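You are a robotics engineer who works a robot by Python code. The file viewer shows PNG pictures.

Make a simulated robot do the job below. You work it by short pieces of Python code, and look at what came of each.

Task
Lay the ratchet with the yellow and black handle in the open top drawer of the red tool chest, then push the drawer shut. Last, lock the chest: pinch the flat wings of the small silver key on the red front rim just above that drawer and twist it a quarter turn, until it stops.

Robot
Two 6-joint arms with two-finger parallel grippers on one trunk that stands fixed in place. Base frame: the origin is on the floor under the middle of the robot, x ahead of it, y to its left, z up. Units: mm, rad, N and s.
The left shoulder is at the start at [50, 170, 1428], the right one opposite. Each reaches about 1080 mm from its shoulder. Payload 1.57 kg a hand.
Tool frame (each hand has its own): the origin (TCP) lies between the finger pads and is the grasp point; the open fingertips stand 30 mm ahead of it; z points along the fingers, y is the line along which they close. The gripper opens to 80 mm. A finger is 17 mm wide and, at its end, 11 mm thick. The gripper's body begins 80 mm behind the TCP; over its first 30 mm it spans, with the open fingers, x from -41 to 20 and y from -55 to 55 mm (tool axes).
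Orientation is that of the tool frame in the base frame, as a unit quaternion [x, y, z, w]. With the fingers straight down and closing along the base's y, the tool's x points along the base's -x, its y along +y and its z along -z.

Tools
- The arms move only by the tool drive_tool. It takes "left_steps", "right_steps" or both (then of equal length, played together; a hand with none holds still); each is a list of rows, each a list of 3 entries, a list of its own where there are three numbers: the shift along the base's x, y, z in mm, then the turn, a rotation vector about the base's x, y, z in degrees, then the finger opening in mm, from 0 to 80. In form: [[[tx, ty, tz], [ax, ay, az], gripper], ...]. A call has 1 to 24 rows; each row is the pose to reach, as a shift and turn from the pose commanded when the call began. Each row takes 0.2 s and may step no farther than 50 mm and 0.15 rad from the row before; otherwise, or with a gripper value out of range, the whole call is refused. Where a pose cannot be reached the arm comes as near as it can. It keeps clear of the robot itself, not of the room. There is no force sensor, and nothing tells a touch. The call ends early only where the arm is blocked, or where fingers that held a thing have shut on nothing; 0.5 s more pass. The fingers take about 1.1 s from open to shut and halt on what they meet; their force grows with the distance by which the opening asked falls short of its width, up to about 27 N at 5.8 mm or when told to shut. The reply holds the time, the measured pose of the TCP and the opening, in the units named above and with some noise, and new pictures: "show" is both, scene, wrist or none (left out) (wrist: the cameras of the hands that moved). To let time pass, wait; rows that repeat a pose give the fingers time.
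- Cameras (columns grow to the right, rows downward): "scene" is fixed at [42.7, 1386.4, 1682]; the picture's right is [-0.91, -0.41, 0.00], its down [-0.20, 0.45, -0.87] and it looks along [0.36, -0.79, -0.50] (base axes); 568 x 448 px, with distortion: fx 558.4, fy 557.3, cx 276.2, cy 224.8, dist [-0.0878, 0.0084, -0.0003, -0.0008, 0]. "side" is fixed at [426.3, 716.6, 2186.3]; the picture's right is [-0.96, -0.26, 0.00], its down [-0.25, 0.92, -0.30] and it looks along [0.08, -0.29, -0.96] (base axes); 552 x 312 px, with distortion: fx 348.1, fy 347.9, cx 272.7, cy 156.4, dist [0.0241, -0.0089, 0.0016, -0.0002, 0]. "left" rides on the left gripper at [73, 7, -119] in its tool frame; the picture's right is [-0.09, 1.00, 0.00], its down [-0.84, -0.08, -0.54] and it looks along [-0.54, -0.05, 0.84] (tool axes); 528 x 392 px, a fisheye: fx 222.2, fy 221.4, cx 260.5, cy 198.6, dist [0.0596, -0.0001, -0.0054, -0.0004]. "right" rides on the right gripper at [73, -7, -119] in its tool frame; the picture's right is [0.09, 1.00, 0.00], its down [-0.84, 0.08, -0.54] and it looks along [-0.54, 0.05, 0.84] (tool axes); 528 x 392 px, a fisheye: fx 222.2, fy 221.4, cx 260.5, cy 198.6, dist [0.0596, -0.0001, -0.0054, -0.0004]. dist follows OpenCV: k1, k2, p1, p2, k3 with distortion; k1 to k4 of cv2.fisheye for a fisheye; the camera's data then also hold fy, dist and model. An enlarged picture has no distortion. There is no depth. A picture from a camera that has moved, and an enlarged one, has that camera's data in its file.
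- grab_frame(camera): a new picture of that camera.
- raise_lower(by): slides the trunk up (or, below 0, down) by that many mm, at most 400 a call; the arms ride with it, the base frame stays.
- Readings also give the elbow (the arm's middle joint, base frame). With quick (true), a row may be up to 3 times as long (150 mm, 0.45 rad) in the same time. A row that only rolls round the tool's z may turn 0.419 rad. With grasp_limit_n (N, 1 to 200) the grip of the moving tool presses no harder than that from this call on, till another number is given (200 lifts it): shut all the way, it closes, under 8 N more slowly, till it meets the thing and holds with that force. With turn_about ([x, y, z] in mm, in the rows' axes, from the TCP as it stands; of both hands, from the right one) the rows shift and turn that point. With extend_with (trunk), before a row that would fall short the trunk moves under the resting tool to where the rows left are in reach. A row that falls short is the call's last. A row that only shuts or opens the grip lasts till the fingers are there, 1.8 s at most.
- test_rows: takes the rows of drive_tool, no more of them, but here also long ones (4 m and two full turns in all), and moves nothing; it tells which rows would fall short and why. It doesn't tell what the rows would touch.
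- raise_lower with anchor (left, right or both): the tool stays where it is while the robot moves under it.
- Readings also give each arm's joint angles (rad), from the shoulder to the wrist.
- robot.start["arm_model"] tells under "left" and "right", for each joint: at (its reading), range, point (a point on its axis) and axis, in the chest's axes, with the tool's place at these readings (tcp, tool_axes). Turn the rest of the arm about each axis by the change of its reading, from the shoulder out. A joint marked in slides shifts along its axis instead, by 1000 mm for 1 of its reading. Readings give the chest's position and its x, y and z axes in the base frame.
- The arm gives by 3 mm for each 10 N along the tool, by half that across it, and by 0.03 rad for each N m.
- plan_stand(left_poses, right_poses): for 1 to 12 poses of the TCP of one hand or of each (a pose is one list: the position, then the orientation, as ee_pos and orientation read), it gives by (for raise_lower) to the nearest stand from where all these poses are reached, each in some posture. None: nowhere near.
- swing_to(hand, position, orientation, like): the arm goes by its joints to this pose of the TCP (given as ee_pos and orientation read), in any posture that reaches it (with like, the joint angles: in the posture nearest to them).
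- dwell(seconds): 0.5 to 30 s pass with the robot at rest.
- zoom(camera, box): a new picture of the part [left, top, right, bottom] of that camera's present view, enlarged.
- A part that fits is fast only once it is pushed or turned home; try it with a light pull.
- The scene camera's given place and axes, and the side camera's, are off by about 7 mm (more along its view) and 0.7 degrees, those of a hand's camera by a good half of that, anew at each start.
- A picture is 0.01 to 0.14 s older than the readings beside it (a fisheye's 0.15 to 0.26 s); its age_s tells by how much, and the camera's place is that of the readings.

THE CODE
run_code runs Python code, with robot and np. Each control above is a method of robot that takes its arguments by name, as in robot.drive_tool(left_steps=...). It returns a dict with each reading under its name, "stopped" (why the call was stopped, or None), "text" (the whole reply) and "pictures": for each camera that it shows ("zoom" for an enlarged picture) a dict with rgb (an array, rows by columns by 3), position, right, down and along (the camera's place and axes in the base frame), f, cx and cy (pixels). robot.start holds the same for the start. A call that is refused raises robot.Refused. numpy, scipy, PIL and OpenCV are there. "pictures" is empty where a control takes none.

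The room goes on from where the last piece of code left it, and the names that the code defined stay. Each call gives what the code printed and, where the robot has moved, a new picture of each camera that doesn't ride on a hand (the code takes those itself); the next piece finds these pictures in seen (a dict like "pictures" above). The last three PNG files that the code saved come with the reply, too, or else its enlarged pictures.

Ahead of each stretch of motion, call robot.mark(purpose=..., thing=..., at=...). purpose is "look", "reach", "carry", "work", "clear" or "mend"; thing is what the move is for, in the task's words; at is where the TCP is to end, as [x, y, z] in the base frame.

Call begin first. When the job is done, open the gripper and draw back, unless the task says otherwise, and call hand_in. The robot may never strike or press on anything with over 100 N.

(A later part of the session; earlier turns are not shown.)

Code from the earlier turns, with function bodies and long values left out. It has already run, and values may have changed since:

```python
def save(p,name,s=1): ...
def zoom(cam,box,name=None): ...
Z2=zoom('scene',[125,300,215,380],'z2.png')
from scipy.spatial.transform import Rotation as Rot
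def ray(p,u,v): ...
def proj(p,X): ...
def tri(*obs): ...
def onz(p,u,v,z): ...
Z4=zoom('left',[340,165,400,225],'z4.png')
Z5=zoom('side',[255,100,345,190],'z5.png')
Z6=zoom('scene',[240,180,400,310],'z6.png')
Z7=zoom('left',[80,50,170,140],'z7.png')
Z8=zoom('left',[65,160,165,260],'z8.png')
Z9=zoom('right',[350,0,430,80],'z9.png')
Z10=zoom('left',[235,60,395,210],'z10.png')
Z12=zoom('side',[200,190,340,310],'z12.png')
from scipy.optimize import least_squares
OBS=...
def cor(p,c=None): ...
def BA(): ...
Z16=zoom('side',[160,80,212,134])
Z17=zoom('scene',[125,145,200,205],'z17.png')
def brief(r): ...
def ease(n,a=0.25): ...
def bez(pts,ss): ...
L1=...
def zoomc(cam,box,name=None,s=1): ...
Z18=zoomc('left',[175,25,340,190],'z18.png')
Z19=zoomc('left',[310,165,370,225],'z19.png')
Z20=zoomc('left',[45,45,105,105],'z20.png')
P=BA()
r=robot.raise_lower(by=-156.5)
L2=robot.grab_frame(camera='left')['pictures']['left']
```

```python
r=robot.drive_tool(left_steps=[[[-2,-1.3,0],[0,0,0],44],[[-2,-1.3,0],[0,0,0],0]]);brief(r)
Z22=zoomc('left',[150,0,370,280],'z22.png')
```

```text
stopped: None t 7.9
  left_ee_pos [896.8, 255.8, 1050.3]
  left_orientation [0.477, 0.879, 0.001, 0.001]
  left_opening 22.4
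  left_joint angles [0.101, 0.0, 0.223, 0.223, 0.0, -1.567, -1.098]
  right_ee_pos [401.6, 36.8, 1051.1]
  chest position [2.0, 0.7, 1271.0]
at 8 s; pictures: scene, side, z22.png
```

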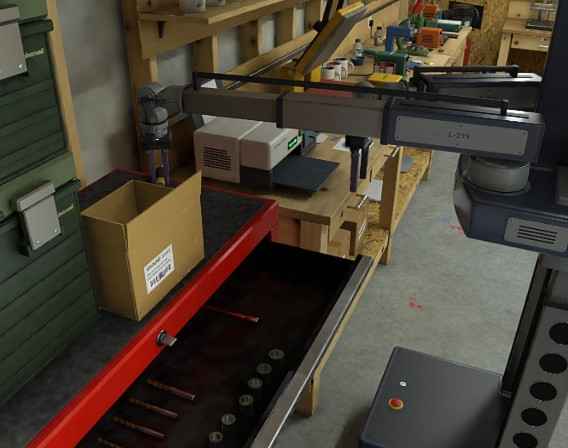

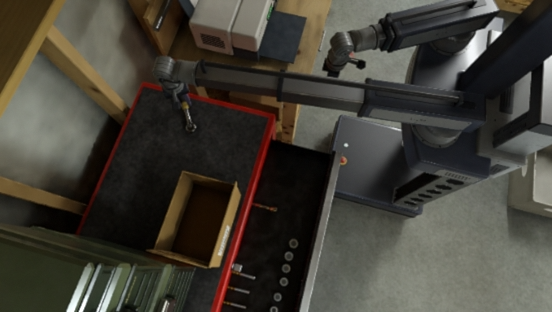

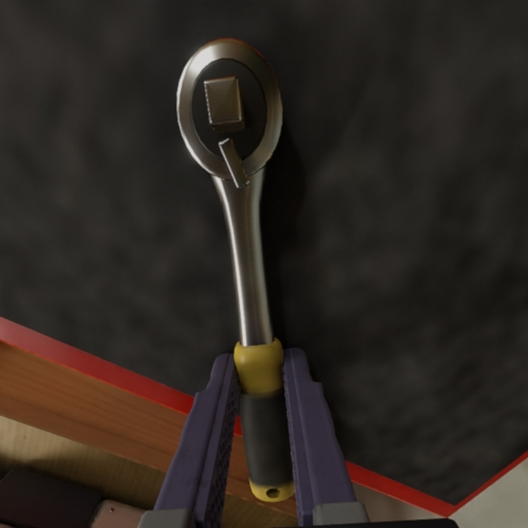

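```python
print('wall',onz(cor(Z7),267,338,934),onz(cor(Z5),178,137,934),onz(cor(Z5),384,188,934),onz(cor(Z6),100,206,934),onz(cor(Z6),399,276,934),onz(cor(Z9),256,234,934),onz(cor(Z9),342,0,934))
print(tri((cor(Z7),267,338),(cor(Z5),384,188),(cor(Z6),399,276)))
robot.mark(purpose='carry',thing='ratchet with the yellow and black handle',at=[455,390,905])
r=robot.raise_lower(by=50);brief(r)
Z23=zoomc('left',[150,0,370,280],'z23.png')
Z24=zoomc('scene',[135,365,215,430],'z24.png')
Z25=zoomc('scene',[225,340,305,415],'z25.png')
```

```text
wall [329.3 271.6 934. ] [560.1 268.9 934. ] [329.8 267.3 934. ] [565.4 277.2 934. ] [331.1 277.3 934. ] [537.6 264.7 934. ] [471.2 263.3 934. ]
(array([330.8, 266.5, 927.7]), [1.5, 2.0, 3.0])
stopped: None t 9.2
  left_ee_pos [894.3, 257.2, 1100.2]
  left_orientation [0.477, 0.879, -0.001, 0.001]
  left_opening 22.7
  left_joint angles [0.103, 0.0, 0.223, 0.223, 0.003, -1.569, -1.098]
  right_ee_pos [402.5, 36.2, 1101.9]
  chest position [1.4, 1.9, 1320.8]
at 9 s; pictures: scene, side, z23.png, z24.png, z25.png
```

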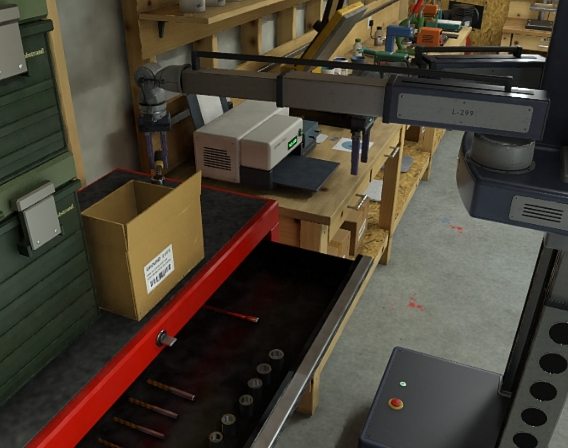

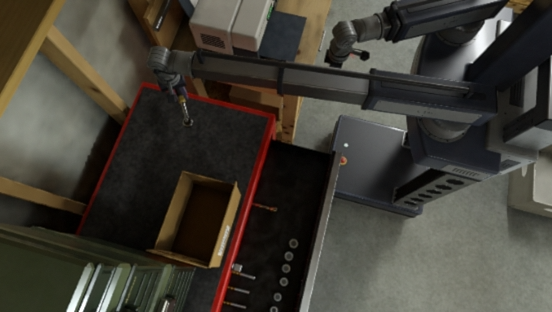

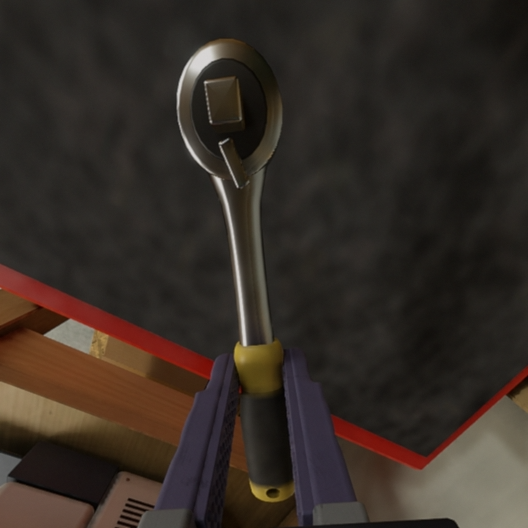

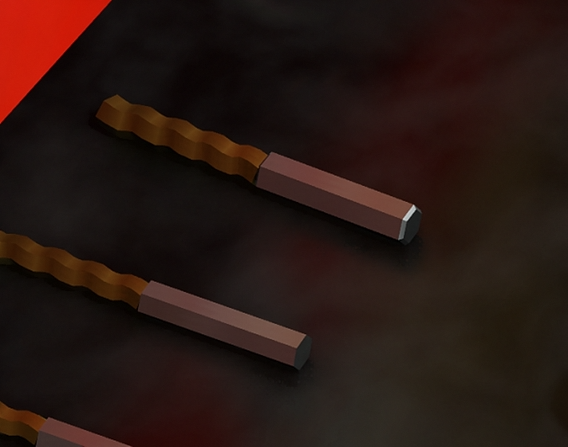

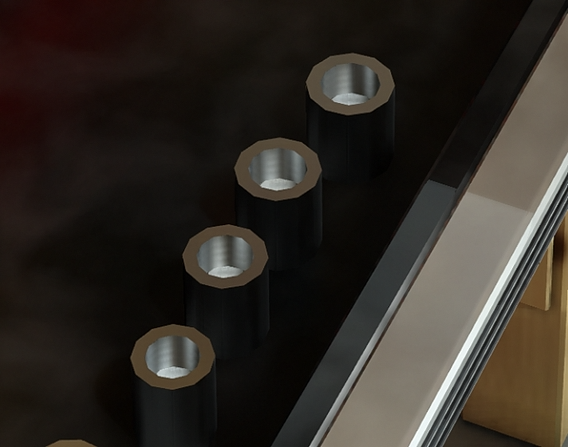

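```python
ss=ease(15)
d=np.array([450-894.5,390-256.2])
lrows=[[[float(d[0]*s),float(d[1]*s),0],[0,0,0],0] for s in ss]
t=robot.test_rows(left_steps=lrows);print(t['text'])
if 'every row' in t['text']:
    r=robot.drive_tool(left_steps=lrows);brief(r)
    L3=robot.grab_frame(camera='left')['pictures']['left'];L3['cam']='left'
    def saveg(p,name,g=0.5,s=1):
        q=dict(p);q['rgb']=(255*(np.asarray(p['rgb'])/255.)**g);save(q,name,s)
    saveg(L3,'l3.png',0.7,2);saveg(Z25,'z25g.png',0.4)
    print(Z24['f'],Z25['f'])
```

```text
every row is in reach
stopped: None t 12.8
  left_ee_pos [448.1, 389.7, 1102.1]
  left_orientation [0.477, 0.879, 0.0, 0.0]
  left_opening 22.7
  left_joint angles [0.504, 0.0, 0.026, 0.026, 0.0, -1.569, -1.499]
  right_ee_pos [399.7, 36.8, 1102.6]
  chest position [-1.3, 1.1, 1321.7]
3672.8 3246.9
at 13 s; pictures: scene, side, l3.png, z25g.png
```

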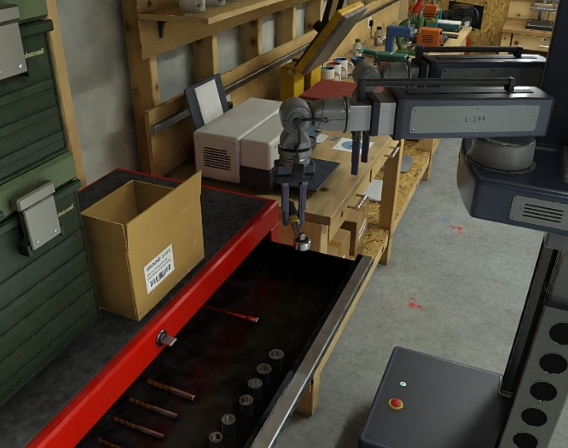

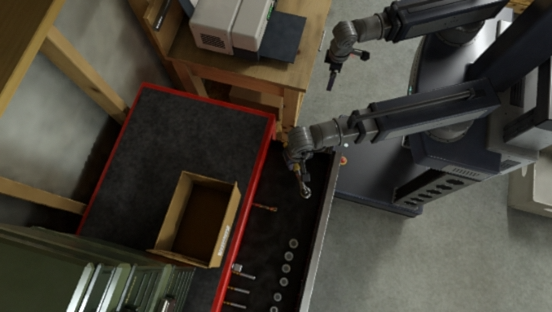

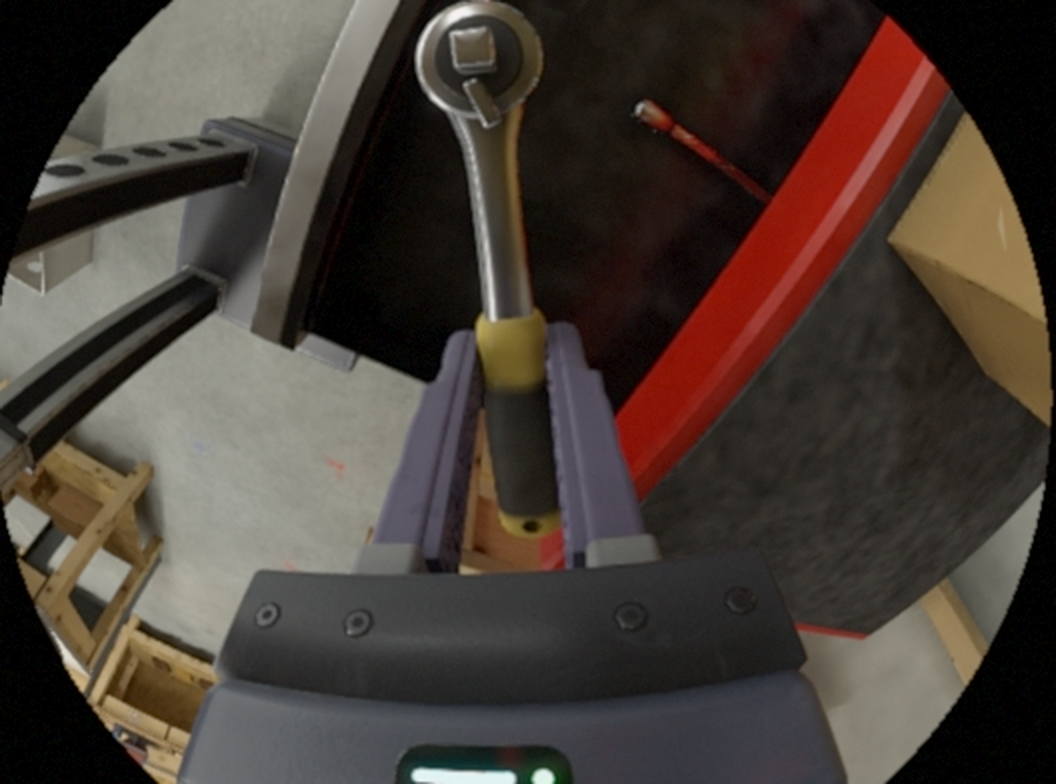

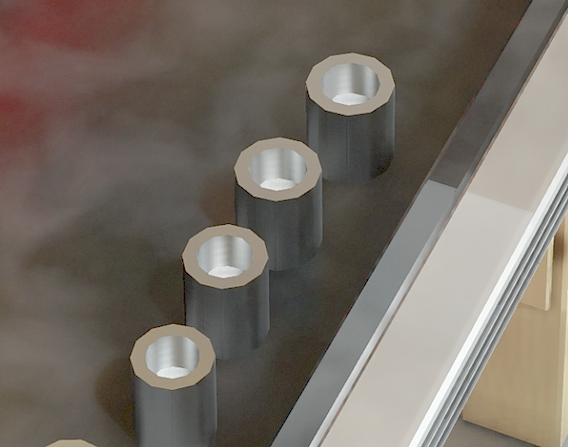

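```python
fl=[]
for (u,v,v2) in [(350,116,183),(278,201,271),(226,289,360)]:
    T=onz(cor(Z25),u,v,901.4)
    zs=np.arange(850,900,.1);vv=proj(cor(Z25),np.c_[np.full_like(zs,T[0]),np.full_like(zs,T[1]),zs])[:,1]
    fl.append(zs[np.argmin(abs(vv-v2))])
print(fl)
floor=float(np.mean(fl))
assert 867<floor<874
zt=floor+33.5+0.5
r=robot.raise_lower(by=float(zt-1102.0));brief(r)
L4=robot.grab_frame(camera='left')['pictures']['left'];L4['cam']='left';saveg(L4,'l4.png',0.7,2)
Z26=zoomc('scene',[250,240,350,320]);saveg(Z26,'z26.png',0.45)
Z27=zoomc('left',[150,0,370,280],'z27.png')
```

```text
[np.float64(870.7000000000047), np.float64(869.7000000000045), np.float64(869.7000000000045)]
stopped: None t 15.7
  left_ee_pos [446.2, 390.9, 903.0]
  left_orientation [0.477, 0.879, 0.001, 0.0]
  left_opening 22.7
  left_joint angles [0.504, 0.0, 0.026, 0.026, 0.0, -1.569, -1.499]
  right_ee_pos [401.0, 37.2, 903.5]
  chest position [-0.7, 0.5, 1123.7]
at 16 s; pictures: scene, side, l4.png, z26.png, z27.png
```

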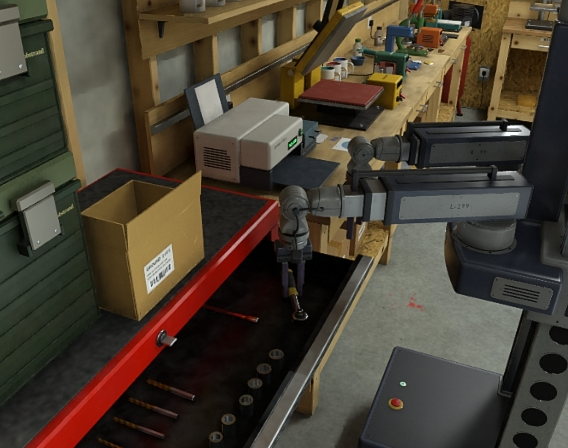

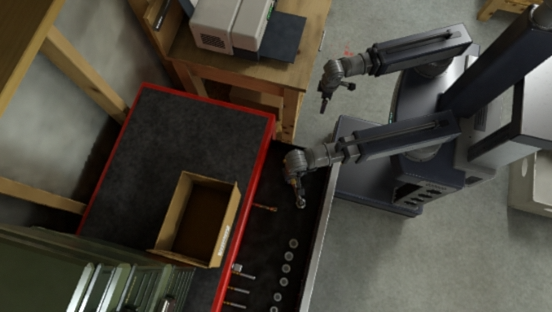

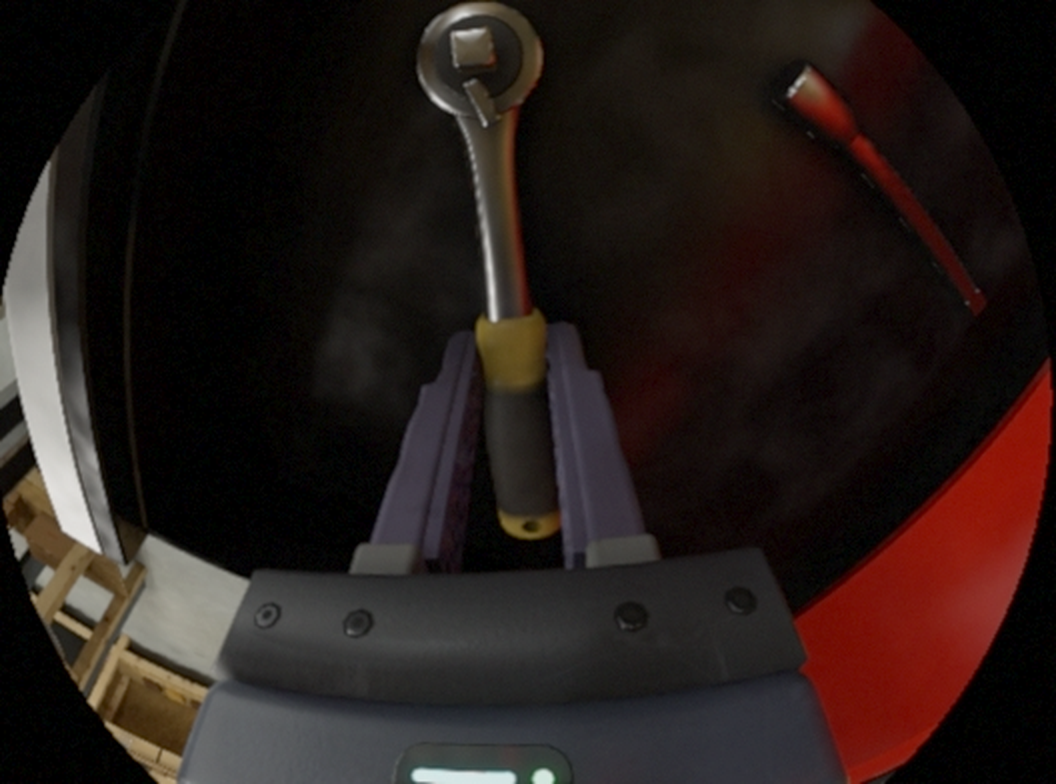

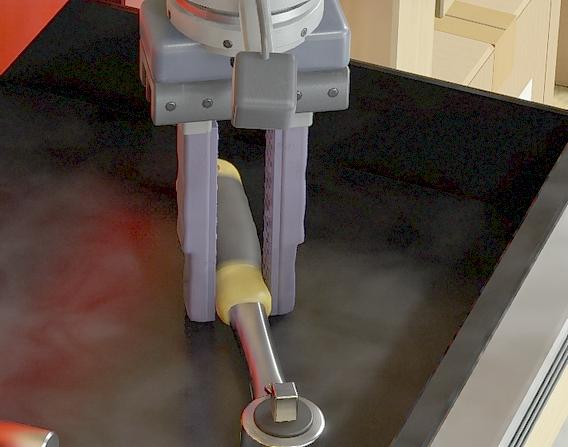

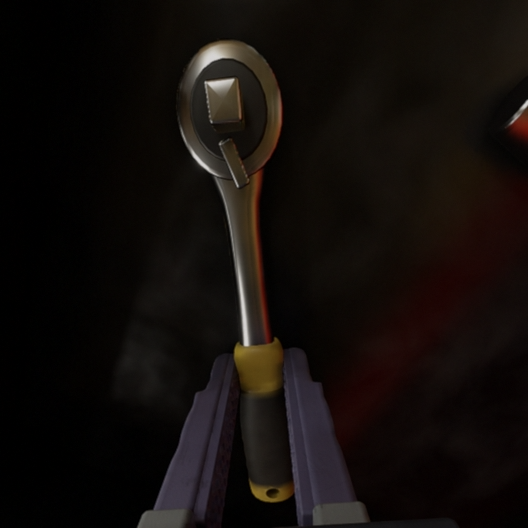

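```python
R1=robot.grab_frame(camera='right')['pictures']['right'];R1['cam']='right'
robot.mark(purpose='clear',thing='ratchet with the yellow and black handle',at=[448,390,1000])
r=robot.drive_tool(left_steps=[[[0,0,0],[0,0,0],50]]);brief(r)
r=robot.raise_lower(by=97);brief(r)
L5=robot.grab_frame(camera='left')['pictures']['left'];L5['cam']='left';saveg(L5,'l5.png',0.7,2)
saveg(R1,'r1.png',0.7,2)
Z28=zoomc('scene',[335,245,395,295]);saveg(Z28,'z28.png',0.7)
```

```text
stopped: None t 17.0
  left_ee_pos [446.6, 390.5, 903.0]
  left_orientation [0.477, 0.879, 0.0, 0.0]
  left_opening 50.2
  left_joint angles [0.504, 0.0, 0.026, 0.026, 0.0, -1.569, -1.499]
  right_ee_pos [400.9, 37.1, 903.4]
  chest position [-0.8, 0.4, 1123.7]
stopped: None t 18.7
  left_ee_pos [447.8, 390.6, 1000.1]
  left_orientation [0.477, 0.879, 0.0, 0.0]
  left_opening 50.2
  left_joint angles [0.504, 0.0, 0.028, 0.028, 0.0, -1.569, -1.499]
  right_ee_pos [400.3, 36.6, 999.9]
  chest position [0.8, 1.5, 1219.8]
at 19 s; pictures: scene, side, l5.png, r1.png, z28.png
```

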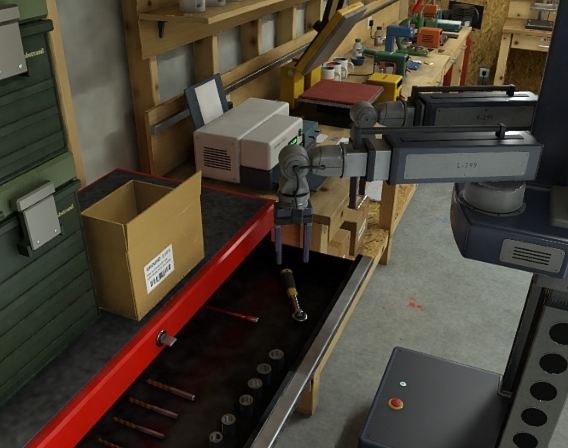

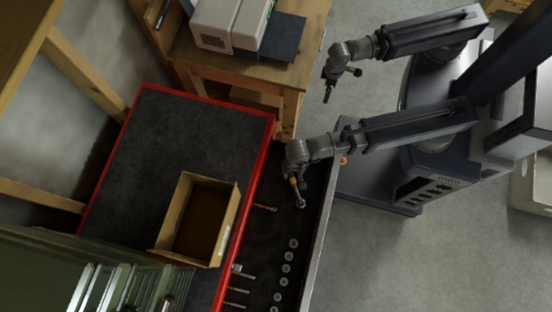

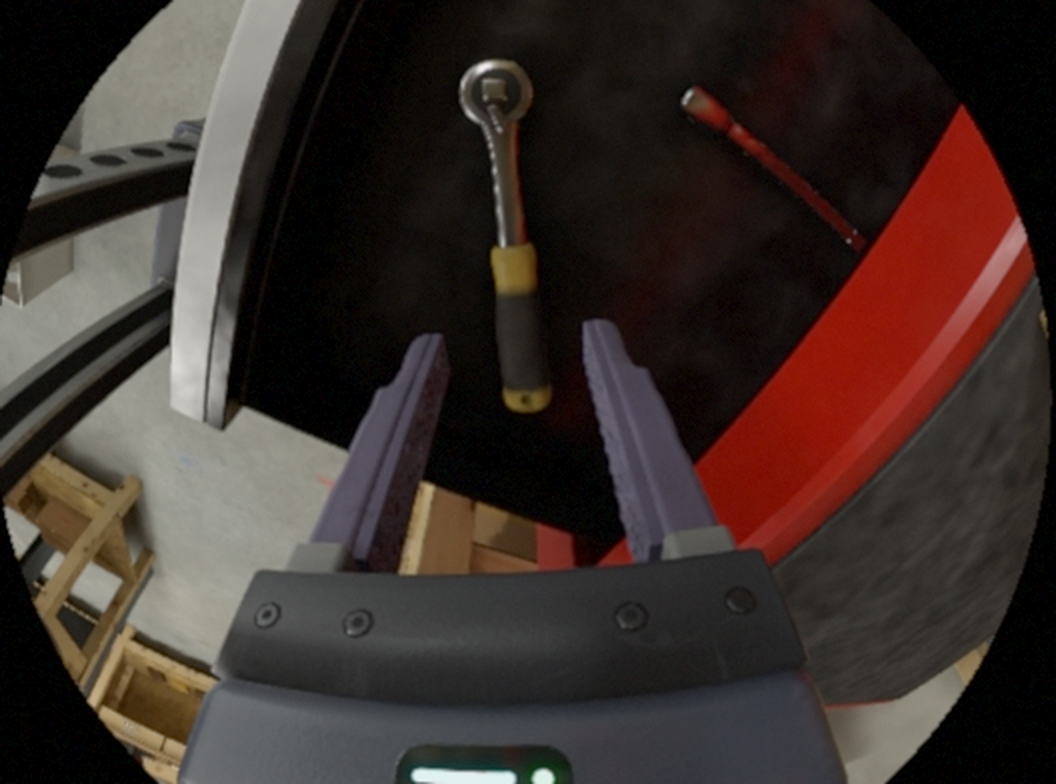

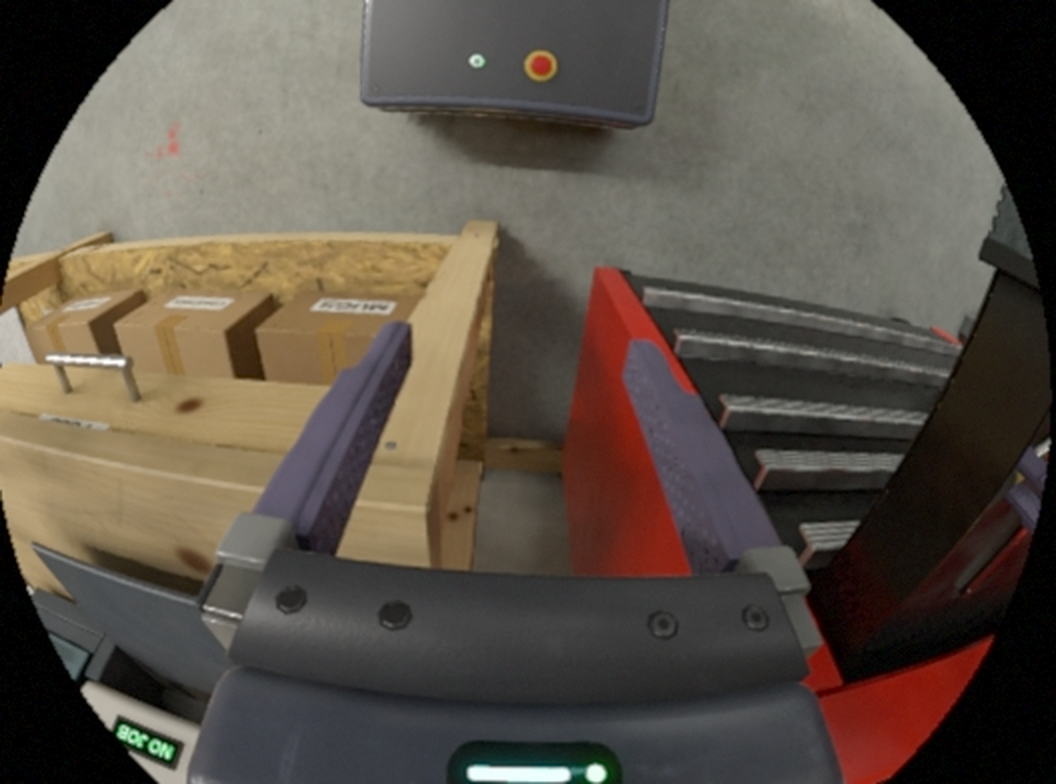

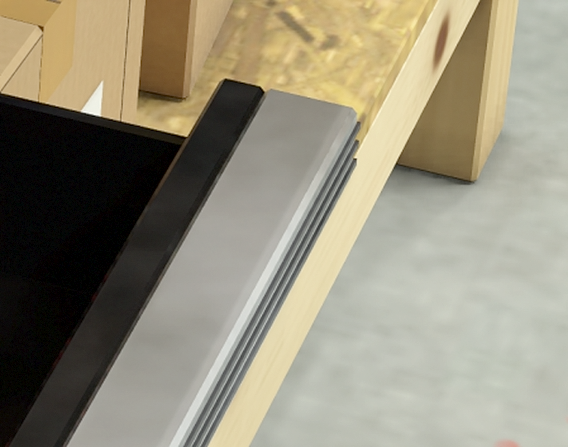

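```python
def onx(p,u,v,x):
    o,d=ray(p,u,v);return (o+d*(x-o[0])/d[0]).round(1)
def ony(p,u,v,y):
    o,d=ray(p,u,v);return (o+d*(y-o[1])/d[1]).round(1)
for uv in [(352,108),(360,122),(359,142),(357,160),(268,90),(224,79)]: print(uv,ony(cor(Z28),*uv,254.6))
Z29=zoomc('right',[285,100,450,280],'z29.png')
SH=np.array([49.5,170.0]);R0m=np.diag([-1.,1,-1])
def fk(yaw,rad,j5,j6,j7,h=0):
    M=(Rot.from_rotvec([0,0,yaw])*Rot.from_rotvec([-j5,0,0])*Rot.from_rotvec([0,-(j6+np.pi/2),0])*Rot.from_rotvec([0,0,j7])).as_matrix()@R0m
    W=np.r_[SH+rad*np.array([np.cos(yaw),np.sin(yaw)]),h]
    return W+220*M[:,2],M
def ik(W,M,g):
    d=np.array(W[:2])-SH;yaw=np.arctan2(d[1],d[0]);rad=np.linalg.norm(d)
    s=least_squares(lambda q:Rot.from_matrix(fk(yaw,rad,*q)[1]@M.T).as_rotvec(),g)
    return np.r_[yaw,rad,s.x]
def Mfwd(pitch):
    z=np.array([np.cos(pitch),0,-np.sin(pitch)]);x=np.array([0,-1.,0]);return np.stack([x,np.cross(z,x),z],1)
Mc=Rot.from_rotvec([0,0,np.radians(-56.9)]).as_matrix()@R0m
q0=ik([448.5,390.3],Mc,[0,-1.57,-1.5])
HK=982.5
pit=np.arcsin((HK-928)/250)
q1=ik([265-250*np.cos(pit),750],Mfwd(pit),[1.4,-1.57,0])
print(q0,q1,np.degrees(pit))
def rows_from(poses,p0,M0,grips):
    return [[[float(v) for v in (p-p0)],[float(v) for v in np.degrees(Rot.from_matrix(M@M0.T).as_rotvec())],float(g)] for (p,M),g in zip(poses,grips)]
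def steps(poses,p0,M0):
    ps=[(p0,M0)]+list(poses)
    return max(np.linalg.norm(a[0]-b[0]) for a,b in zip(ps,ps[1:])),max(Rot.from_matrix(a[1]@b[1].T).magnitude() for a,b in zip(ps,ps[1:]))
ss=ease(24,0.15)
poses=[fk(*(q0+(q1-q0)*s),h=1220) for s in ss]
p0,M0=fk(*q0,h=1220)
print(steps(poses,p0,M0))
for p,M in poses: print((p+30*M[:,2]).round(),(p+M@[73,7,-119]).round())
lrows=rows_from(poses,p0,M0,[max(0,50*(1-2*s)) if s<0.3 else 0 for s in ss])
t=robot.test_rows(left_steps=lrows);print(t['text'])
```

```text
(352, 108) [291.2 254.6 940.9]
(360, 122) [288.7 254.6 937. ]
(359, 142) [288.4 254.6 930.6]
(357, 160) [288.4 254.6 924.6]
(268, 90) [314.9 254.6 940.5]
(224, 79) [327.5 254.6 940.8]
[ 5.04477306e-01  4.55777457e+02  1.28749008e-19 -1.57079633e+00
 -1.49756965e+00] [ 1.61987274e+00  5.80699165e+02  1.35077516e+00 -1.61869147e+00
 -1.07068459e-02] 12.591590478618528
(np.float64(31.66902810091566), 0.13618301544322534)
[449. 392. 970.] [ 412.  458. 1118.]
[449. 398. 970.] [ 405.  466. 1115.]
[450. 408. 971.] [ 395.  477. 1112.]
[451. 419. 974.] [ 384.  489. 1108.]
[451. 431. 977.] [ 372.  500. 1105.]
[451. 444. 981.] [ 361.  511. 1103.]
[451. 458. 986.] [ 350.  521. 1102.]
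[450. 473. 992.] [ 339.  531. 1101.]
[448. 489. 999.] [ 328.  540. 1101.]
[ 445.  505. 1007.] [ 317.  550. 1103.]
[ 441.  523. 1016.] [ 305.  559. 1105.]
[ 435.  541. 1025.] [ 294.  569. 1108.]
[ 429.  561. 1035.] [ 282.  579. 1112.]
[ 420.  580. 1046.] [ 270.  589. 1117.]
[ 410.  600. 1058.] [ 257.  599. 1122.]
[ 398.  621. 1070.] [ 243.  609. 1129.]
[ 384.  641. 1083.] [ 228.  620. 1136.]
[ 368.  661. 1097.] [ 212.  630. 1145.]
[ 350.  682. 1111.] [ 195.  641. 1154.]
[ 330.  701. 1125.] [ 176.  651. 1163.]
[ 308.  720. 1140.] [ 156.  661. 1173.]
[ 286.  736. 1153.] [ 137.  670. 1182.]
[ 271.  746. 1162.] [ 123.  675. 1189.]
[ 265.  750. 1166.] [ 118.  677. 1191.]
every row is in reach
at 19 s; pictures: scene, side, z29.png
```

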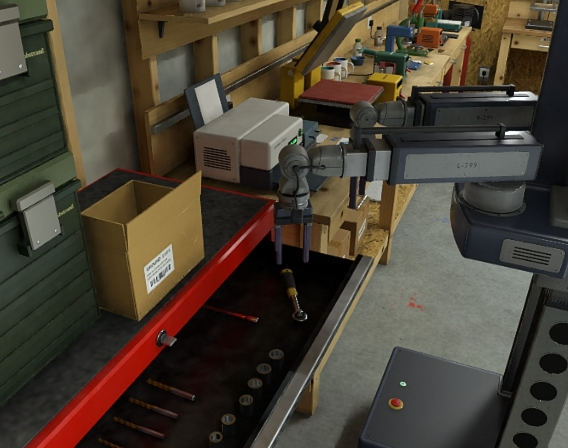

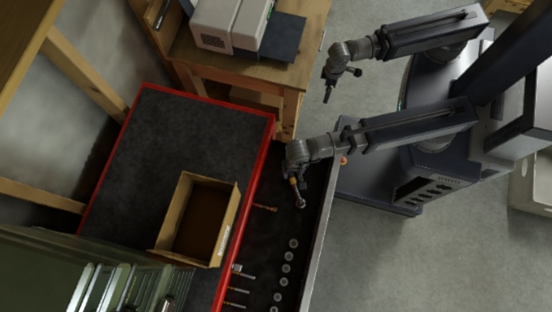

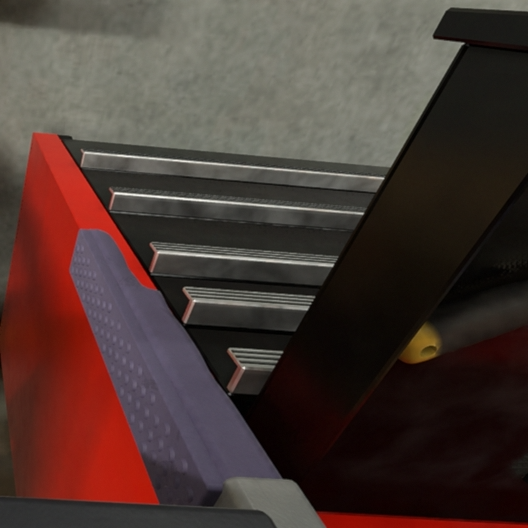

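```python
print(onz(cor(Z12),398,232,940),onz(cor(Z12),378,310,940),onz(cor(Z10),150,22,940),onz(cor(Z25),432,440,938))
robot.mark(purpose='reach',thing='open top drawer',at=[236,750,934.5])
r=robot.drive_tool(left_steps=lrows);brief(r)
if r['stopped'] is None and abs(r['left_ee_pos'][0]-236)<6:
    r=robot.raise_lower(by=float(HK-1220.3));brief(r)
L6=robot.grab_frame(camera='left')['pictures']['left'];L6['cam']='left';saveg(L6,'l6.png',0.8,2)
```

```text
[282.8 713.  940. ] [285.9 809.3 940. ] [290.1 597.  940. ] [286.7 780.7 938. ]
stopped: None t 24.0
  left_ee_pos [233.8, 750.8, 1171.3]
  left_orientation [0.553, -0.55, 0.443, -0.443]
  left_opening 0.0
  left_joint angles [1.625, 0.0, 0.089, 0.089, 1.353, -1.621, -0.009]
  right_ee_pos [399.4, 37.0, 999.4]
  chest position [0.3, 0.4, 1220.8]
stopped: None t 27.2
  left_ee_pos [232.7, 750.3, 933.7]
  left_orientation [-0.551, 0.552, -0.442, 0.442]
  left_opening 0.0
  left_joint angles [1.625, 0.0, 0.091, 0.091, 1.353, -1.623, -0.012]
  right_ee_pos [398.6, 35.7, 762.7]
  chest position [-0.7, 0.9, 982.2]
at 27 s; pictures: scene, side, l6.png
```

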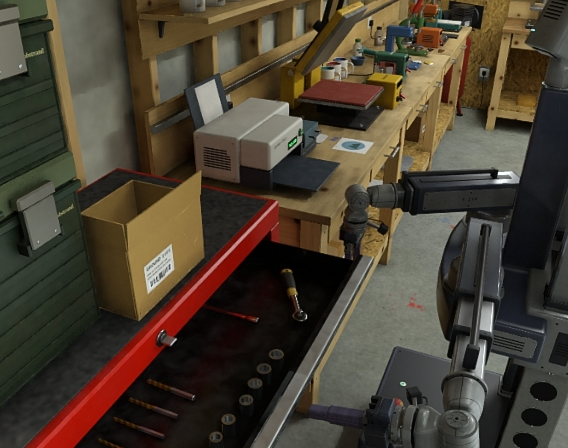

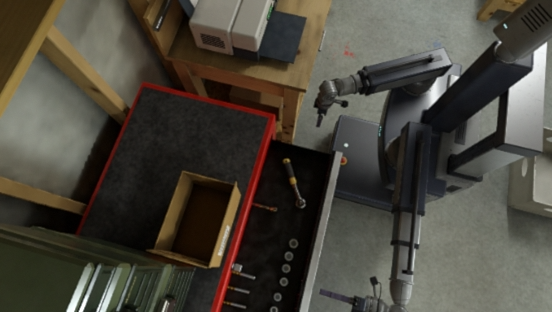

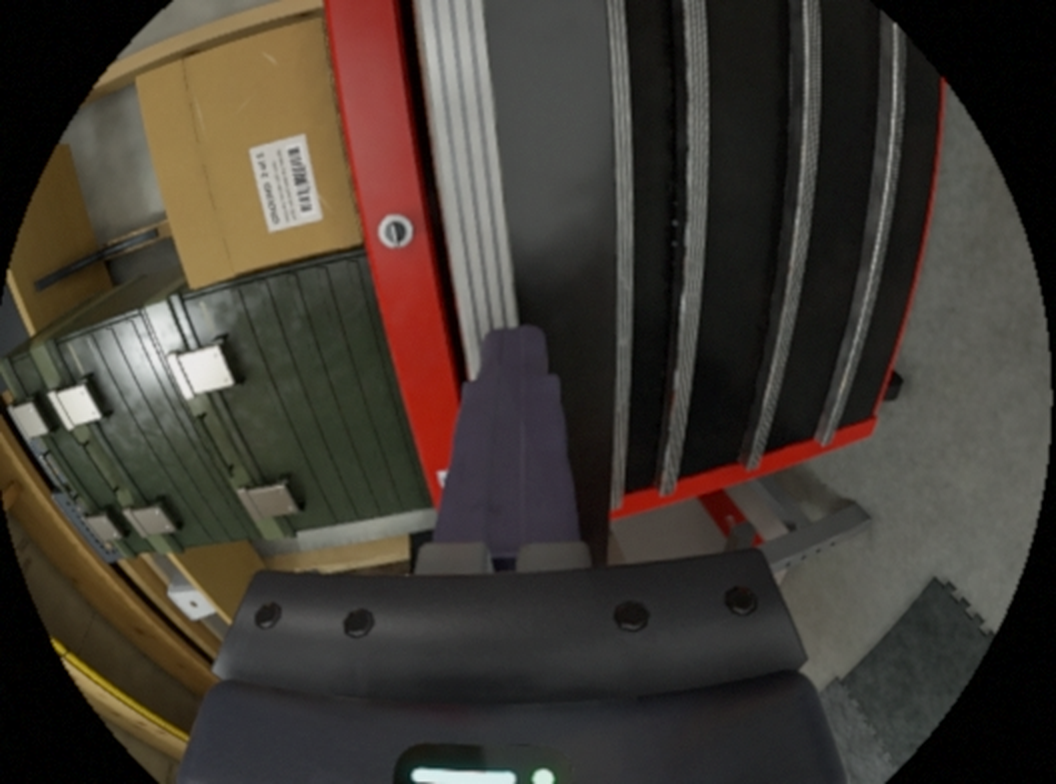

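```python
Z30=zoomc('left',[170,85,280,195],'z30.png')
Z31=zoomc('left',[178,96,218,136],'z31.png')
R2=robot.grab_frame(camera='right')['pictures']['right'];R2['cam']='right';saveg(R2,'r2.png',0.7,2)
for uv in [(447,231),(507,231)]: print(onx(cor(L6),uv[0]/2,uv[1]/2,288))
print(onx(cor(L6),395/2,231/2,562))
```

```text
[288.  706.  944.9]
[288.  709.5 921.9]
[562.  746.4 985.5]
at 27 s; pictures: z30.png, z31.png, r2.png
```

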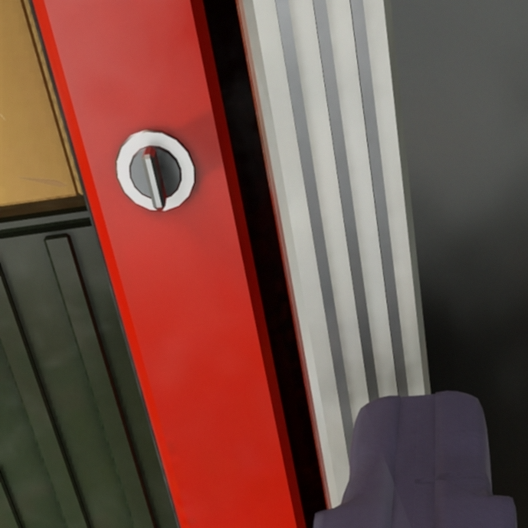

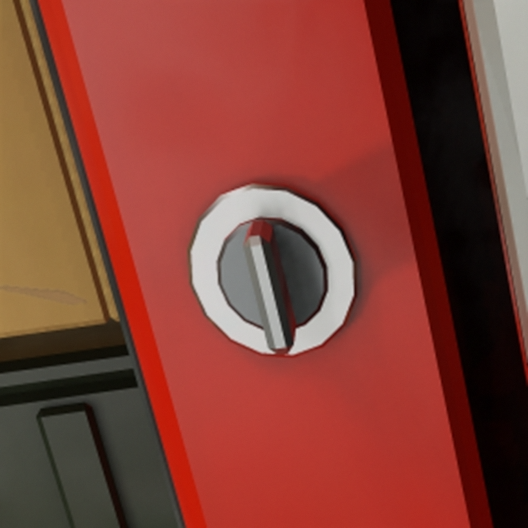

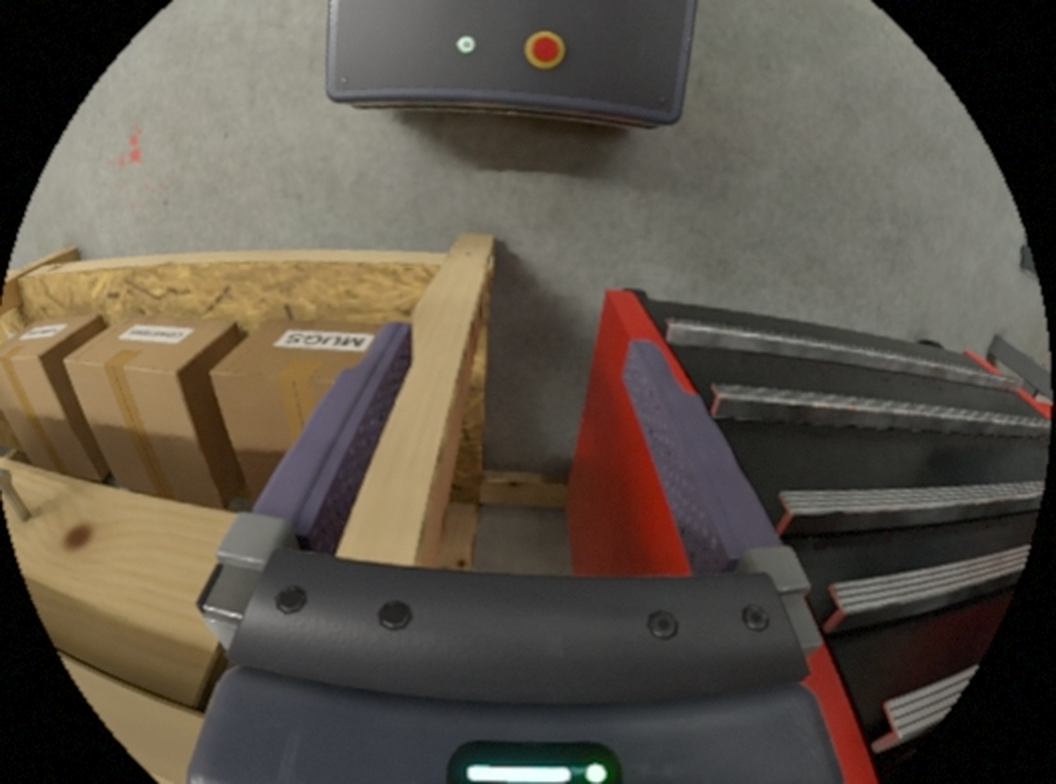

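```python
Z32=zoomc('right',[375,225,475,385],'z32.png')
for a,b in [((237,367),(893/2,731/2)),((189,301),(839/2,612/2)),((155,252),(791/2,510/2))]:
    print(tri((cor(Z29),*a),(cor(R2),*b)),ony(cor(Z29),*a,254.6),ony(cor(R2),*b,254.6))
for a,b in [((228,391),(874/2,749/2)),((184,322),(824/2,629/2)),((150,273),(779/2,530/2))]:
    print(tri((cor(Z29),*a),(cor(R2),*b)),ony(cor(Z29),*a,254.6),ony(cor(R2),*b,254.6))
print('rim corner',tri((cor(Z9),212,232),(cor(Z8),276,318),(cor(Z5),189,53)))
print('escutcheon',tri((cor(Z4),249,299),(cor(Z2),238,213)))
Z33=zoomc('scene',[280,380,380,445],'z33.png')
```

```text
(array([544. , 253.2, 853.6]), [1.2, 1.2]) [547.  254.6 851. ] [543.7 254.6 853.6]
(array([542.6, 251.4, 769.2]), [0.9, 0.9]) [547.1 254.6 763. ] [544.5 254.6 767.9]
(array([541.2, 253.6, 678.4]), [2.3, 2.3]) [545.4 254.6 673.2] [538.9 254.6 678.9]
(array([564.2, 253.1, 857.4]), [1.6, 1.6]) [568.1 254.6 854.3] [563.5 254.6 857.4]
(array([566.1, 255.3, 768.1]), [0.7, 0.7]) [566.4 254.6 768.4] [564.4 254.6 768.8]
(array([568.2, 257.9, 674.8]), [2.4, 2.4]) [568.1 254.6 678. ] [561.3 254.6 679.4]
rim corner (array([ 564.7,  203.7, 1010.4]), [1.0, 1.4, 1.6])
escutcheon (array([561.6, 750.1, 983.1]), [0.4, 0.4])
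at 27 s; pictures: z32.png, z33.png
```

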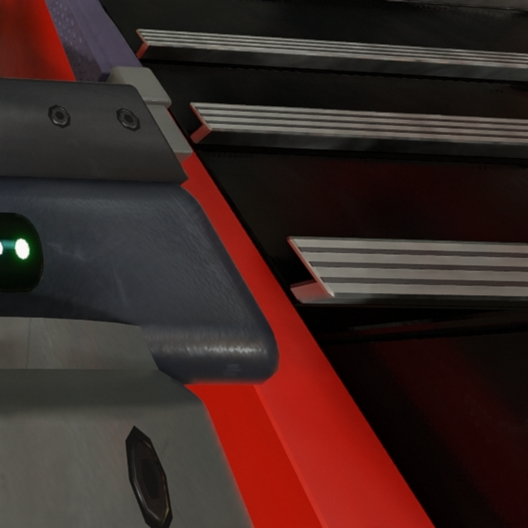

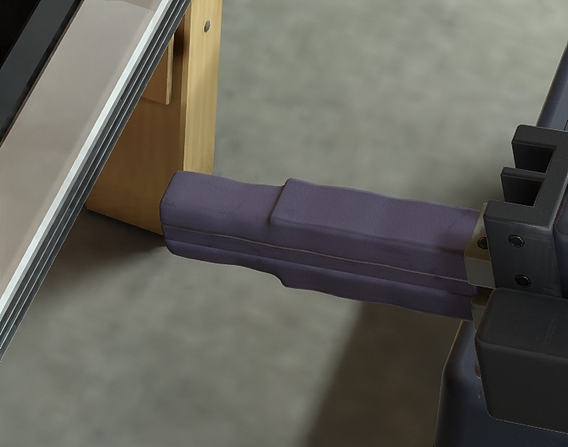

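```python
v=np.array([5,7,7,7,8,10,13,15,17,18,18,18,18,18,18,17,15,13,11,8,6,5,3,2.]);xs=np.cumsum(v);xs*=277/xs[-1]
lrows=[[[float(x),0,0],[0,0,0],0] for x in xs]
t=robot.test_rows(left_steps=lrows);print(t['text'])
if 'every row' in t['text']:
    robot.mark(purpose='work',thing='open top drawer',at=[512,750,934])
    r=robot.drive_tool(left_steps=lrows);brief(r)
    L7=robot.grab_frame(camera='left')['pictures']['left'];L7['cam']='left';saveg(L7,'l7.png',0.8,2)
    Z34=zoomc('right',[375,225,475,390],'z34.png')
    Z35=zoomc('side',[245,110,315,180],'z35.png',2)
```

```text
every row is in reach
stopped: None t 32.3
  left_ee_pos [508.1, 751.4, 934.9]
  left_orientation [0.552, -0.552, 0.443, -0.442]
  left_opening 0.0
  left_joint angles [1.175, 0.0, 0.115, 0.115, 1.333, -1.183, 0.091]
  right_ee_pos [398.5, 35.8, 762.8]
  chest position [-0.8, 0.9, 982.2]
at 32 s; pictures: scene, side, l7.png, z34.png, z35.png
```

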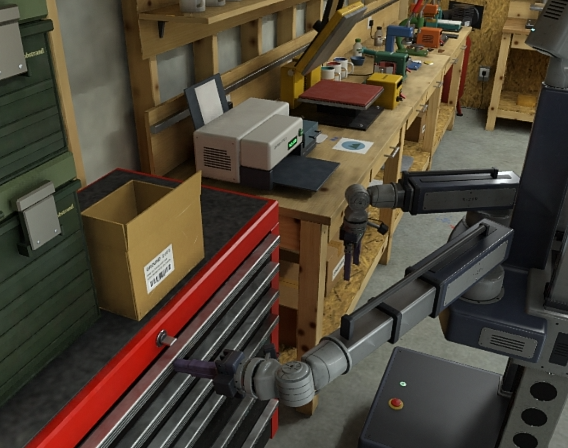

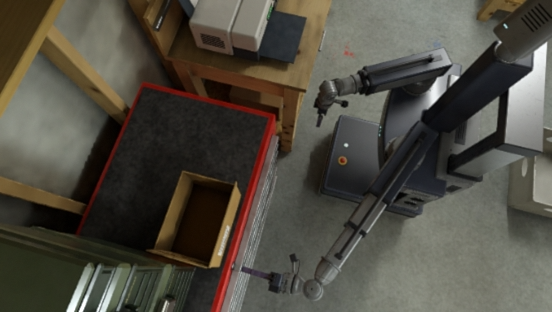

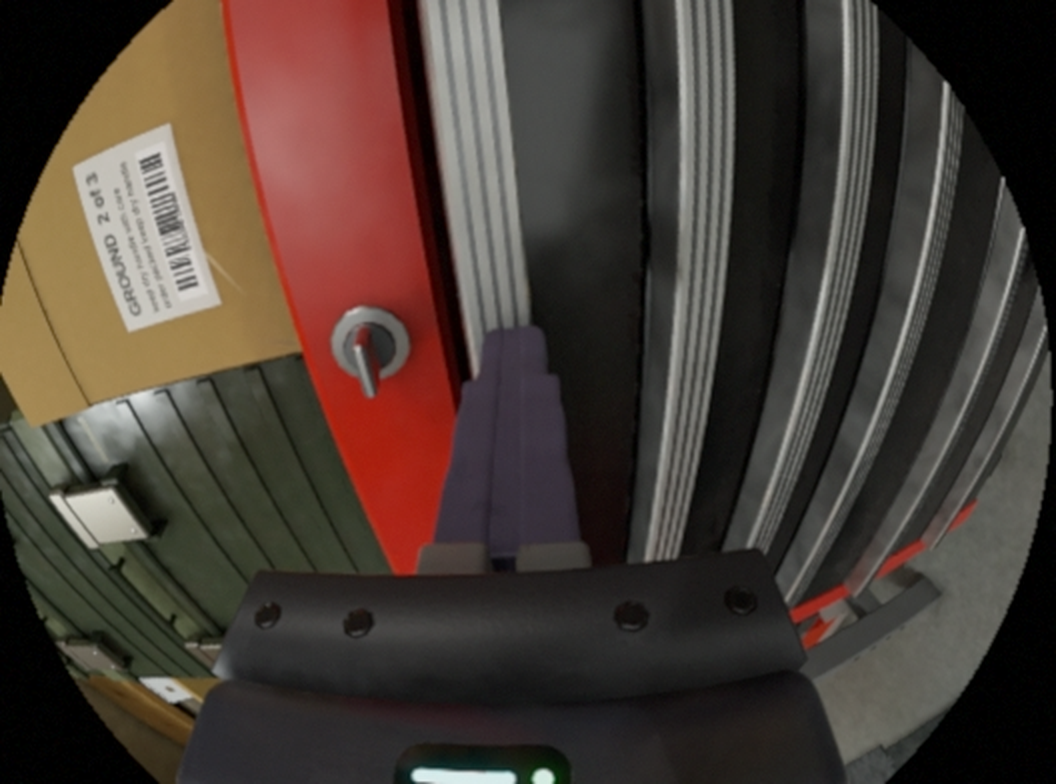

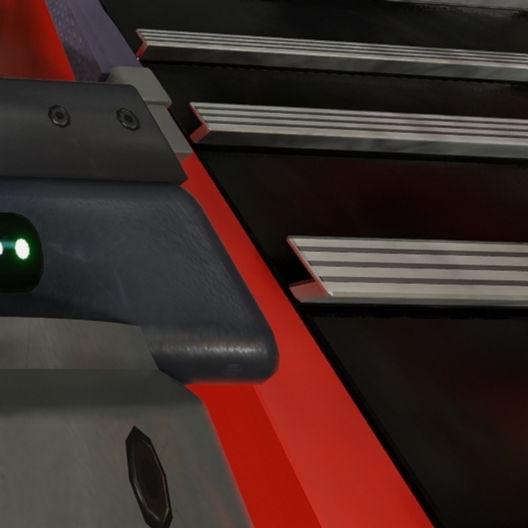

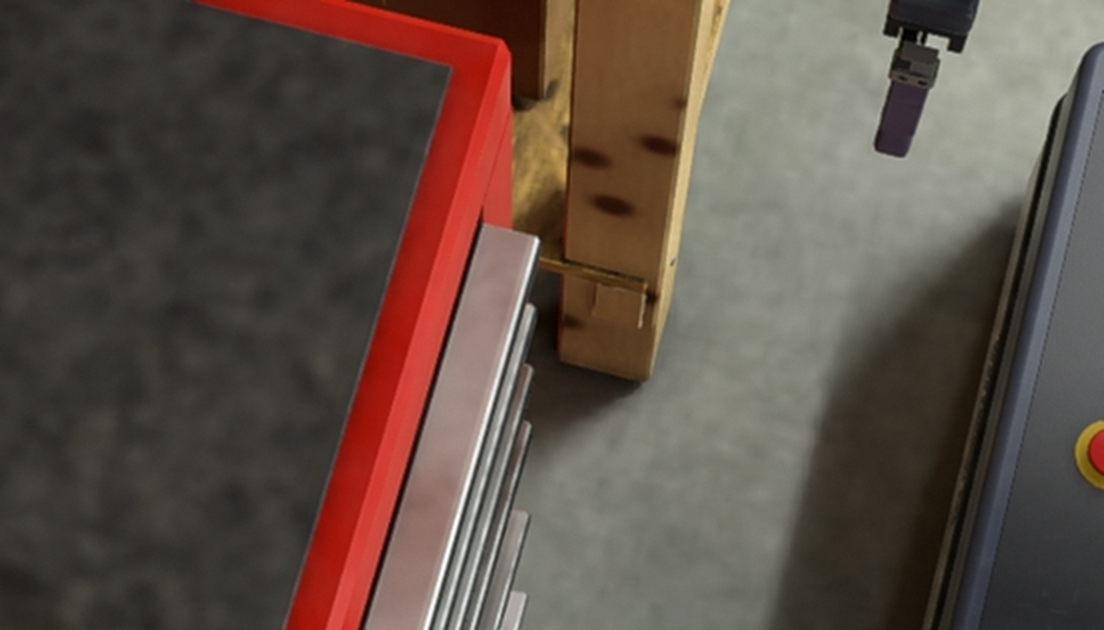

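```python
Z36=zoomc('scene',[235,220,315,340],'z36.png',2)
for uv in [(539,238),(536,307),(533,367),(531,424),(529,513),(526,595)]: print(ony(cor(Z35),uv[0]/2,uv[1]/2,254.6))
Z37=zoomc('left',[155,143,219,207],'z37.png')
Z38=zoomc('scene',[145,320,215,385],'z38.png')
```

```text
[537.8 254.6 942.3]
[538.4 254.6 854.6]
[539.1 254.6 768.7]
[539.5 254.6 677.7]
[539.6 254.6 512.9]
[540.3 254.6 328.4]
at 32 s; pictures: z36.png, z37.png, z38.png
```

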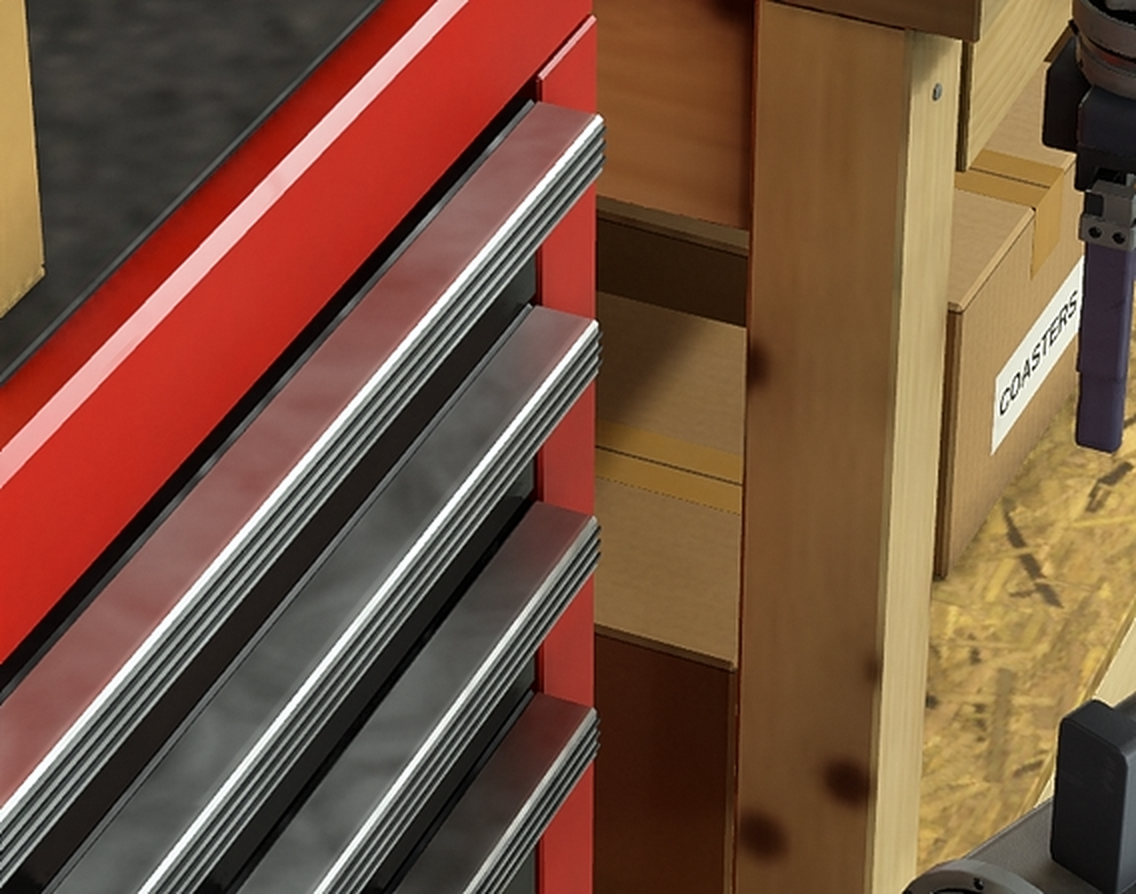

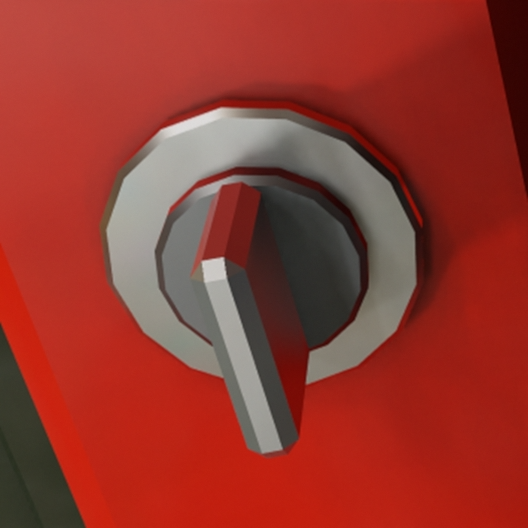

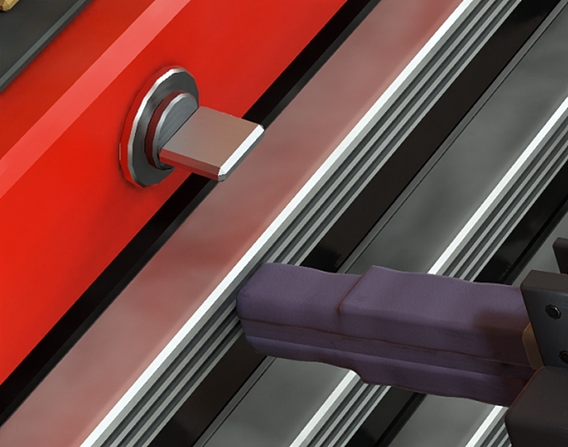

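```python
for uv in [(605,141),(602,343),(600,539),(599,729)]: print(ony(cor(Z36),uv[0]/2,uv[1]/2,254.6))
for uv in [(537,101),(536,306),(535,501),(535,694)]: print(ony(cor(Z36),uv[0]/2,uv[1]/2,254.6))
for uv in [(596,20),(594,870)]: print('edge',ony(cor(Z36),uv[0]/2,uv[1]/2,202))
Z39=zoomc('scene',[255,225,300,300],'z39.png',2)
# key tip corners
print(tri((cor(Z37),214,268),(cor(Z38),264,128),(cor(Z4),228,209)),onx(cor(Z37),214,268,534.5))
print(tri((cor(Z37),272,452),(cor(Z38),222,177),(cor(Z4),312,204)),onx(cor(Z37),272,452,534.5))
print(onx(cor(Z37),261,268,555),onx(cor(Z37),262,252,561.6))
print(onx(cor(Z31),268,294,534.5),onx(cor(Z31),272,270,561.6))
```

```text
[537.3 254.6 931.6]
[538.2 254.6 846.3]
[538.8 254.6 758.7]
[539.  254.6 668.9]
[563.4 254.6 941.5]
[564.3 254.6 855.2]
[565.2 254.6 768.2]
[565.8 254.6 677.1]
edge [564.1 202.  946.7]
edge [564.2 202.  547.8]
(array([534.4, 738.5, 983.2]), [1.5, 0.5, 1.2]) [534.5 736.9 983.3]
(array([534.6, 759.2, 983.2]), [1.8, 1.0, 1.1]) [534.5 757.1 983.5]
[555.  746.5 983.2] [561.6 747.4 983.9]
[534.5 746.4 984.6] [561.6 746.5 984.9]
at 32 s; pictures: z39.png
```

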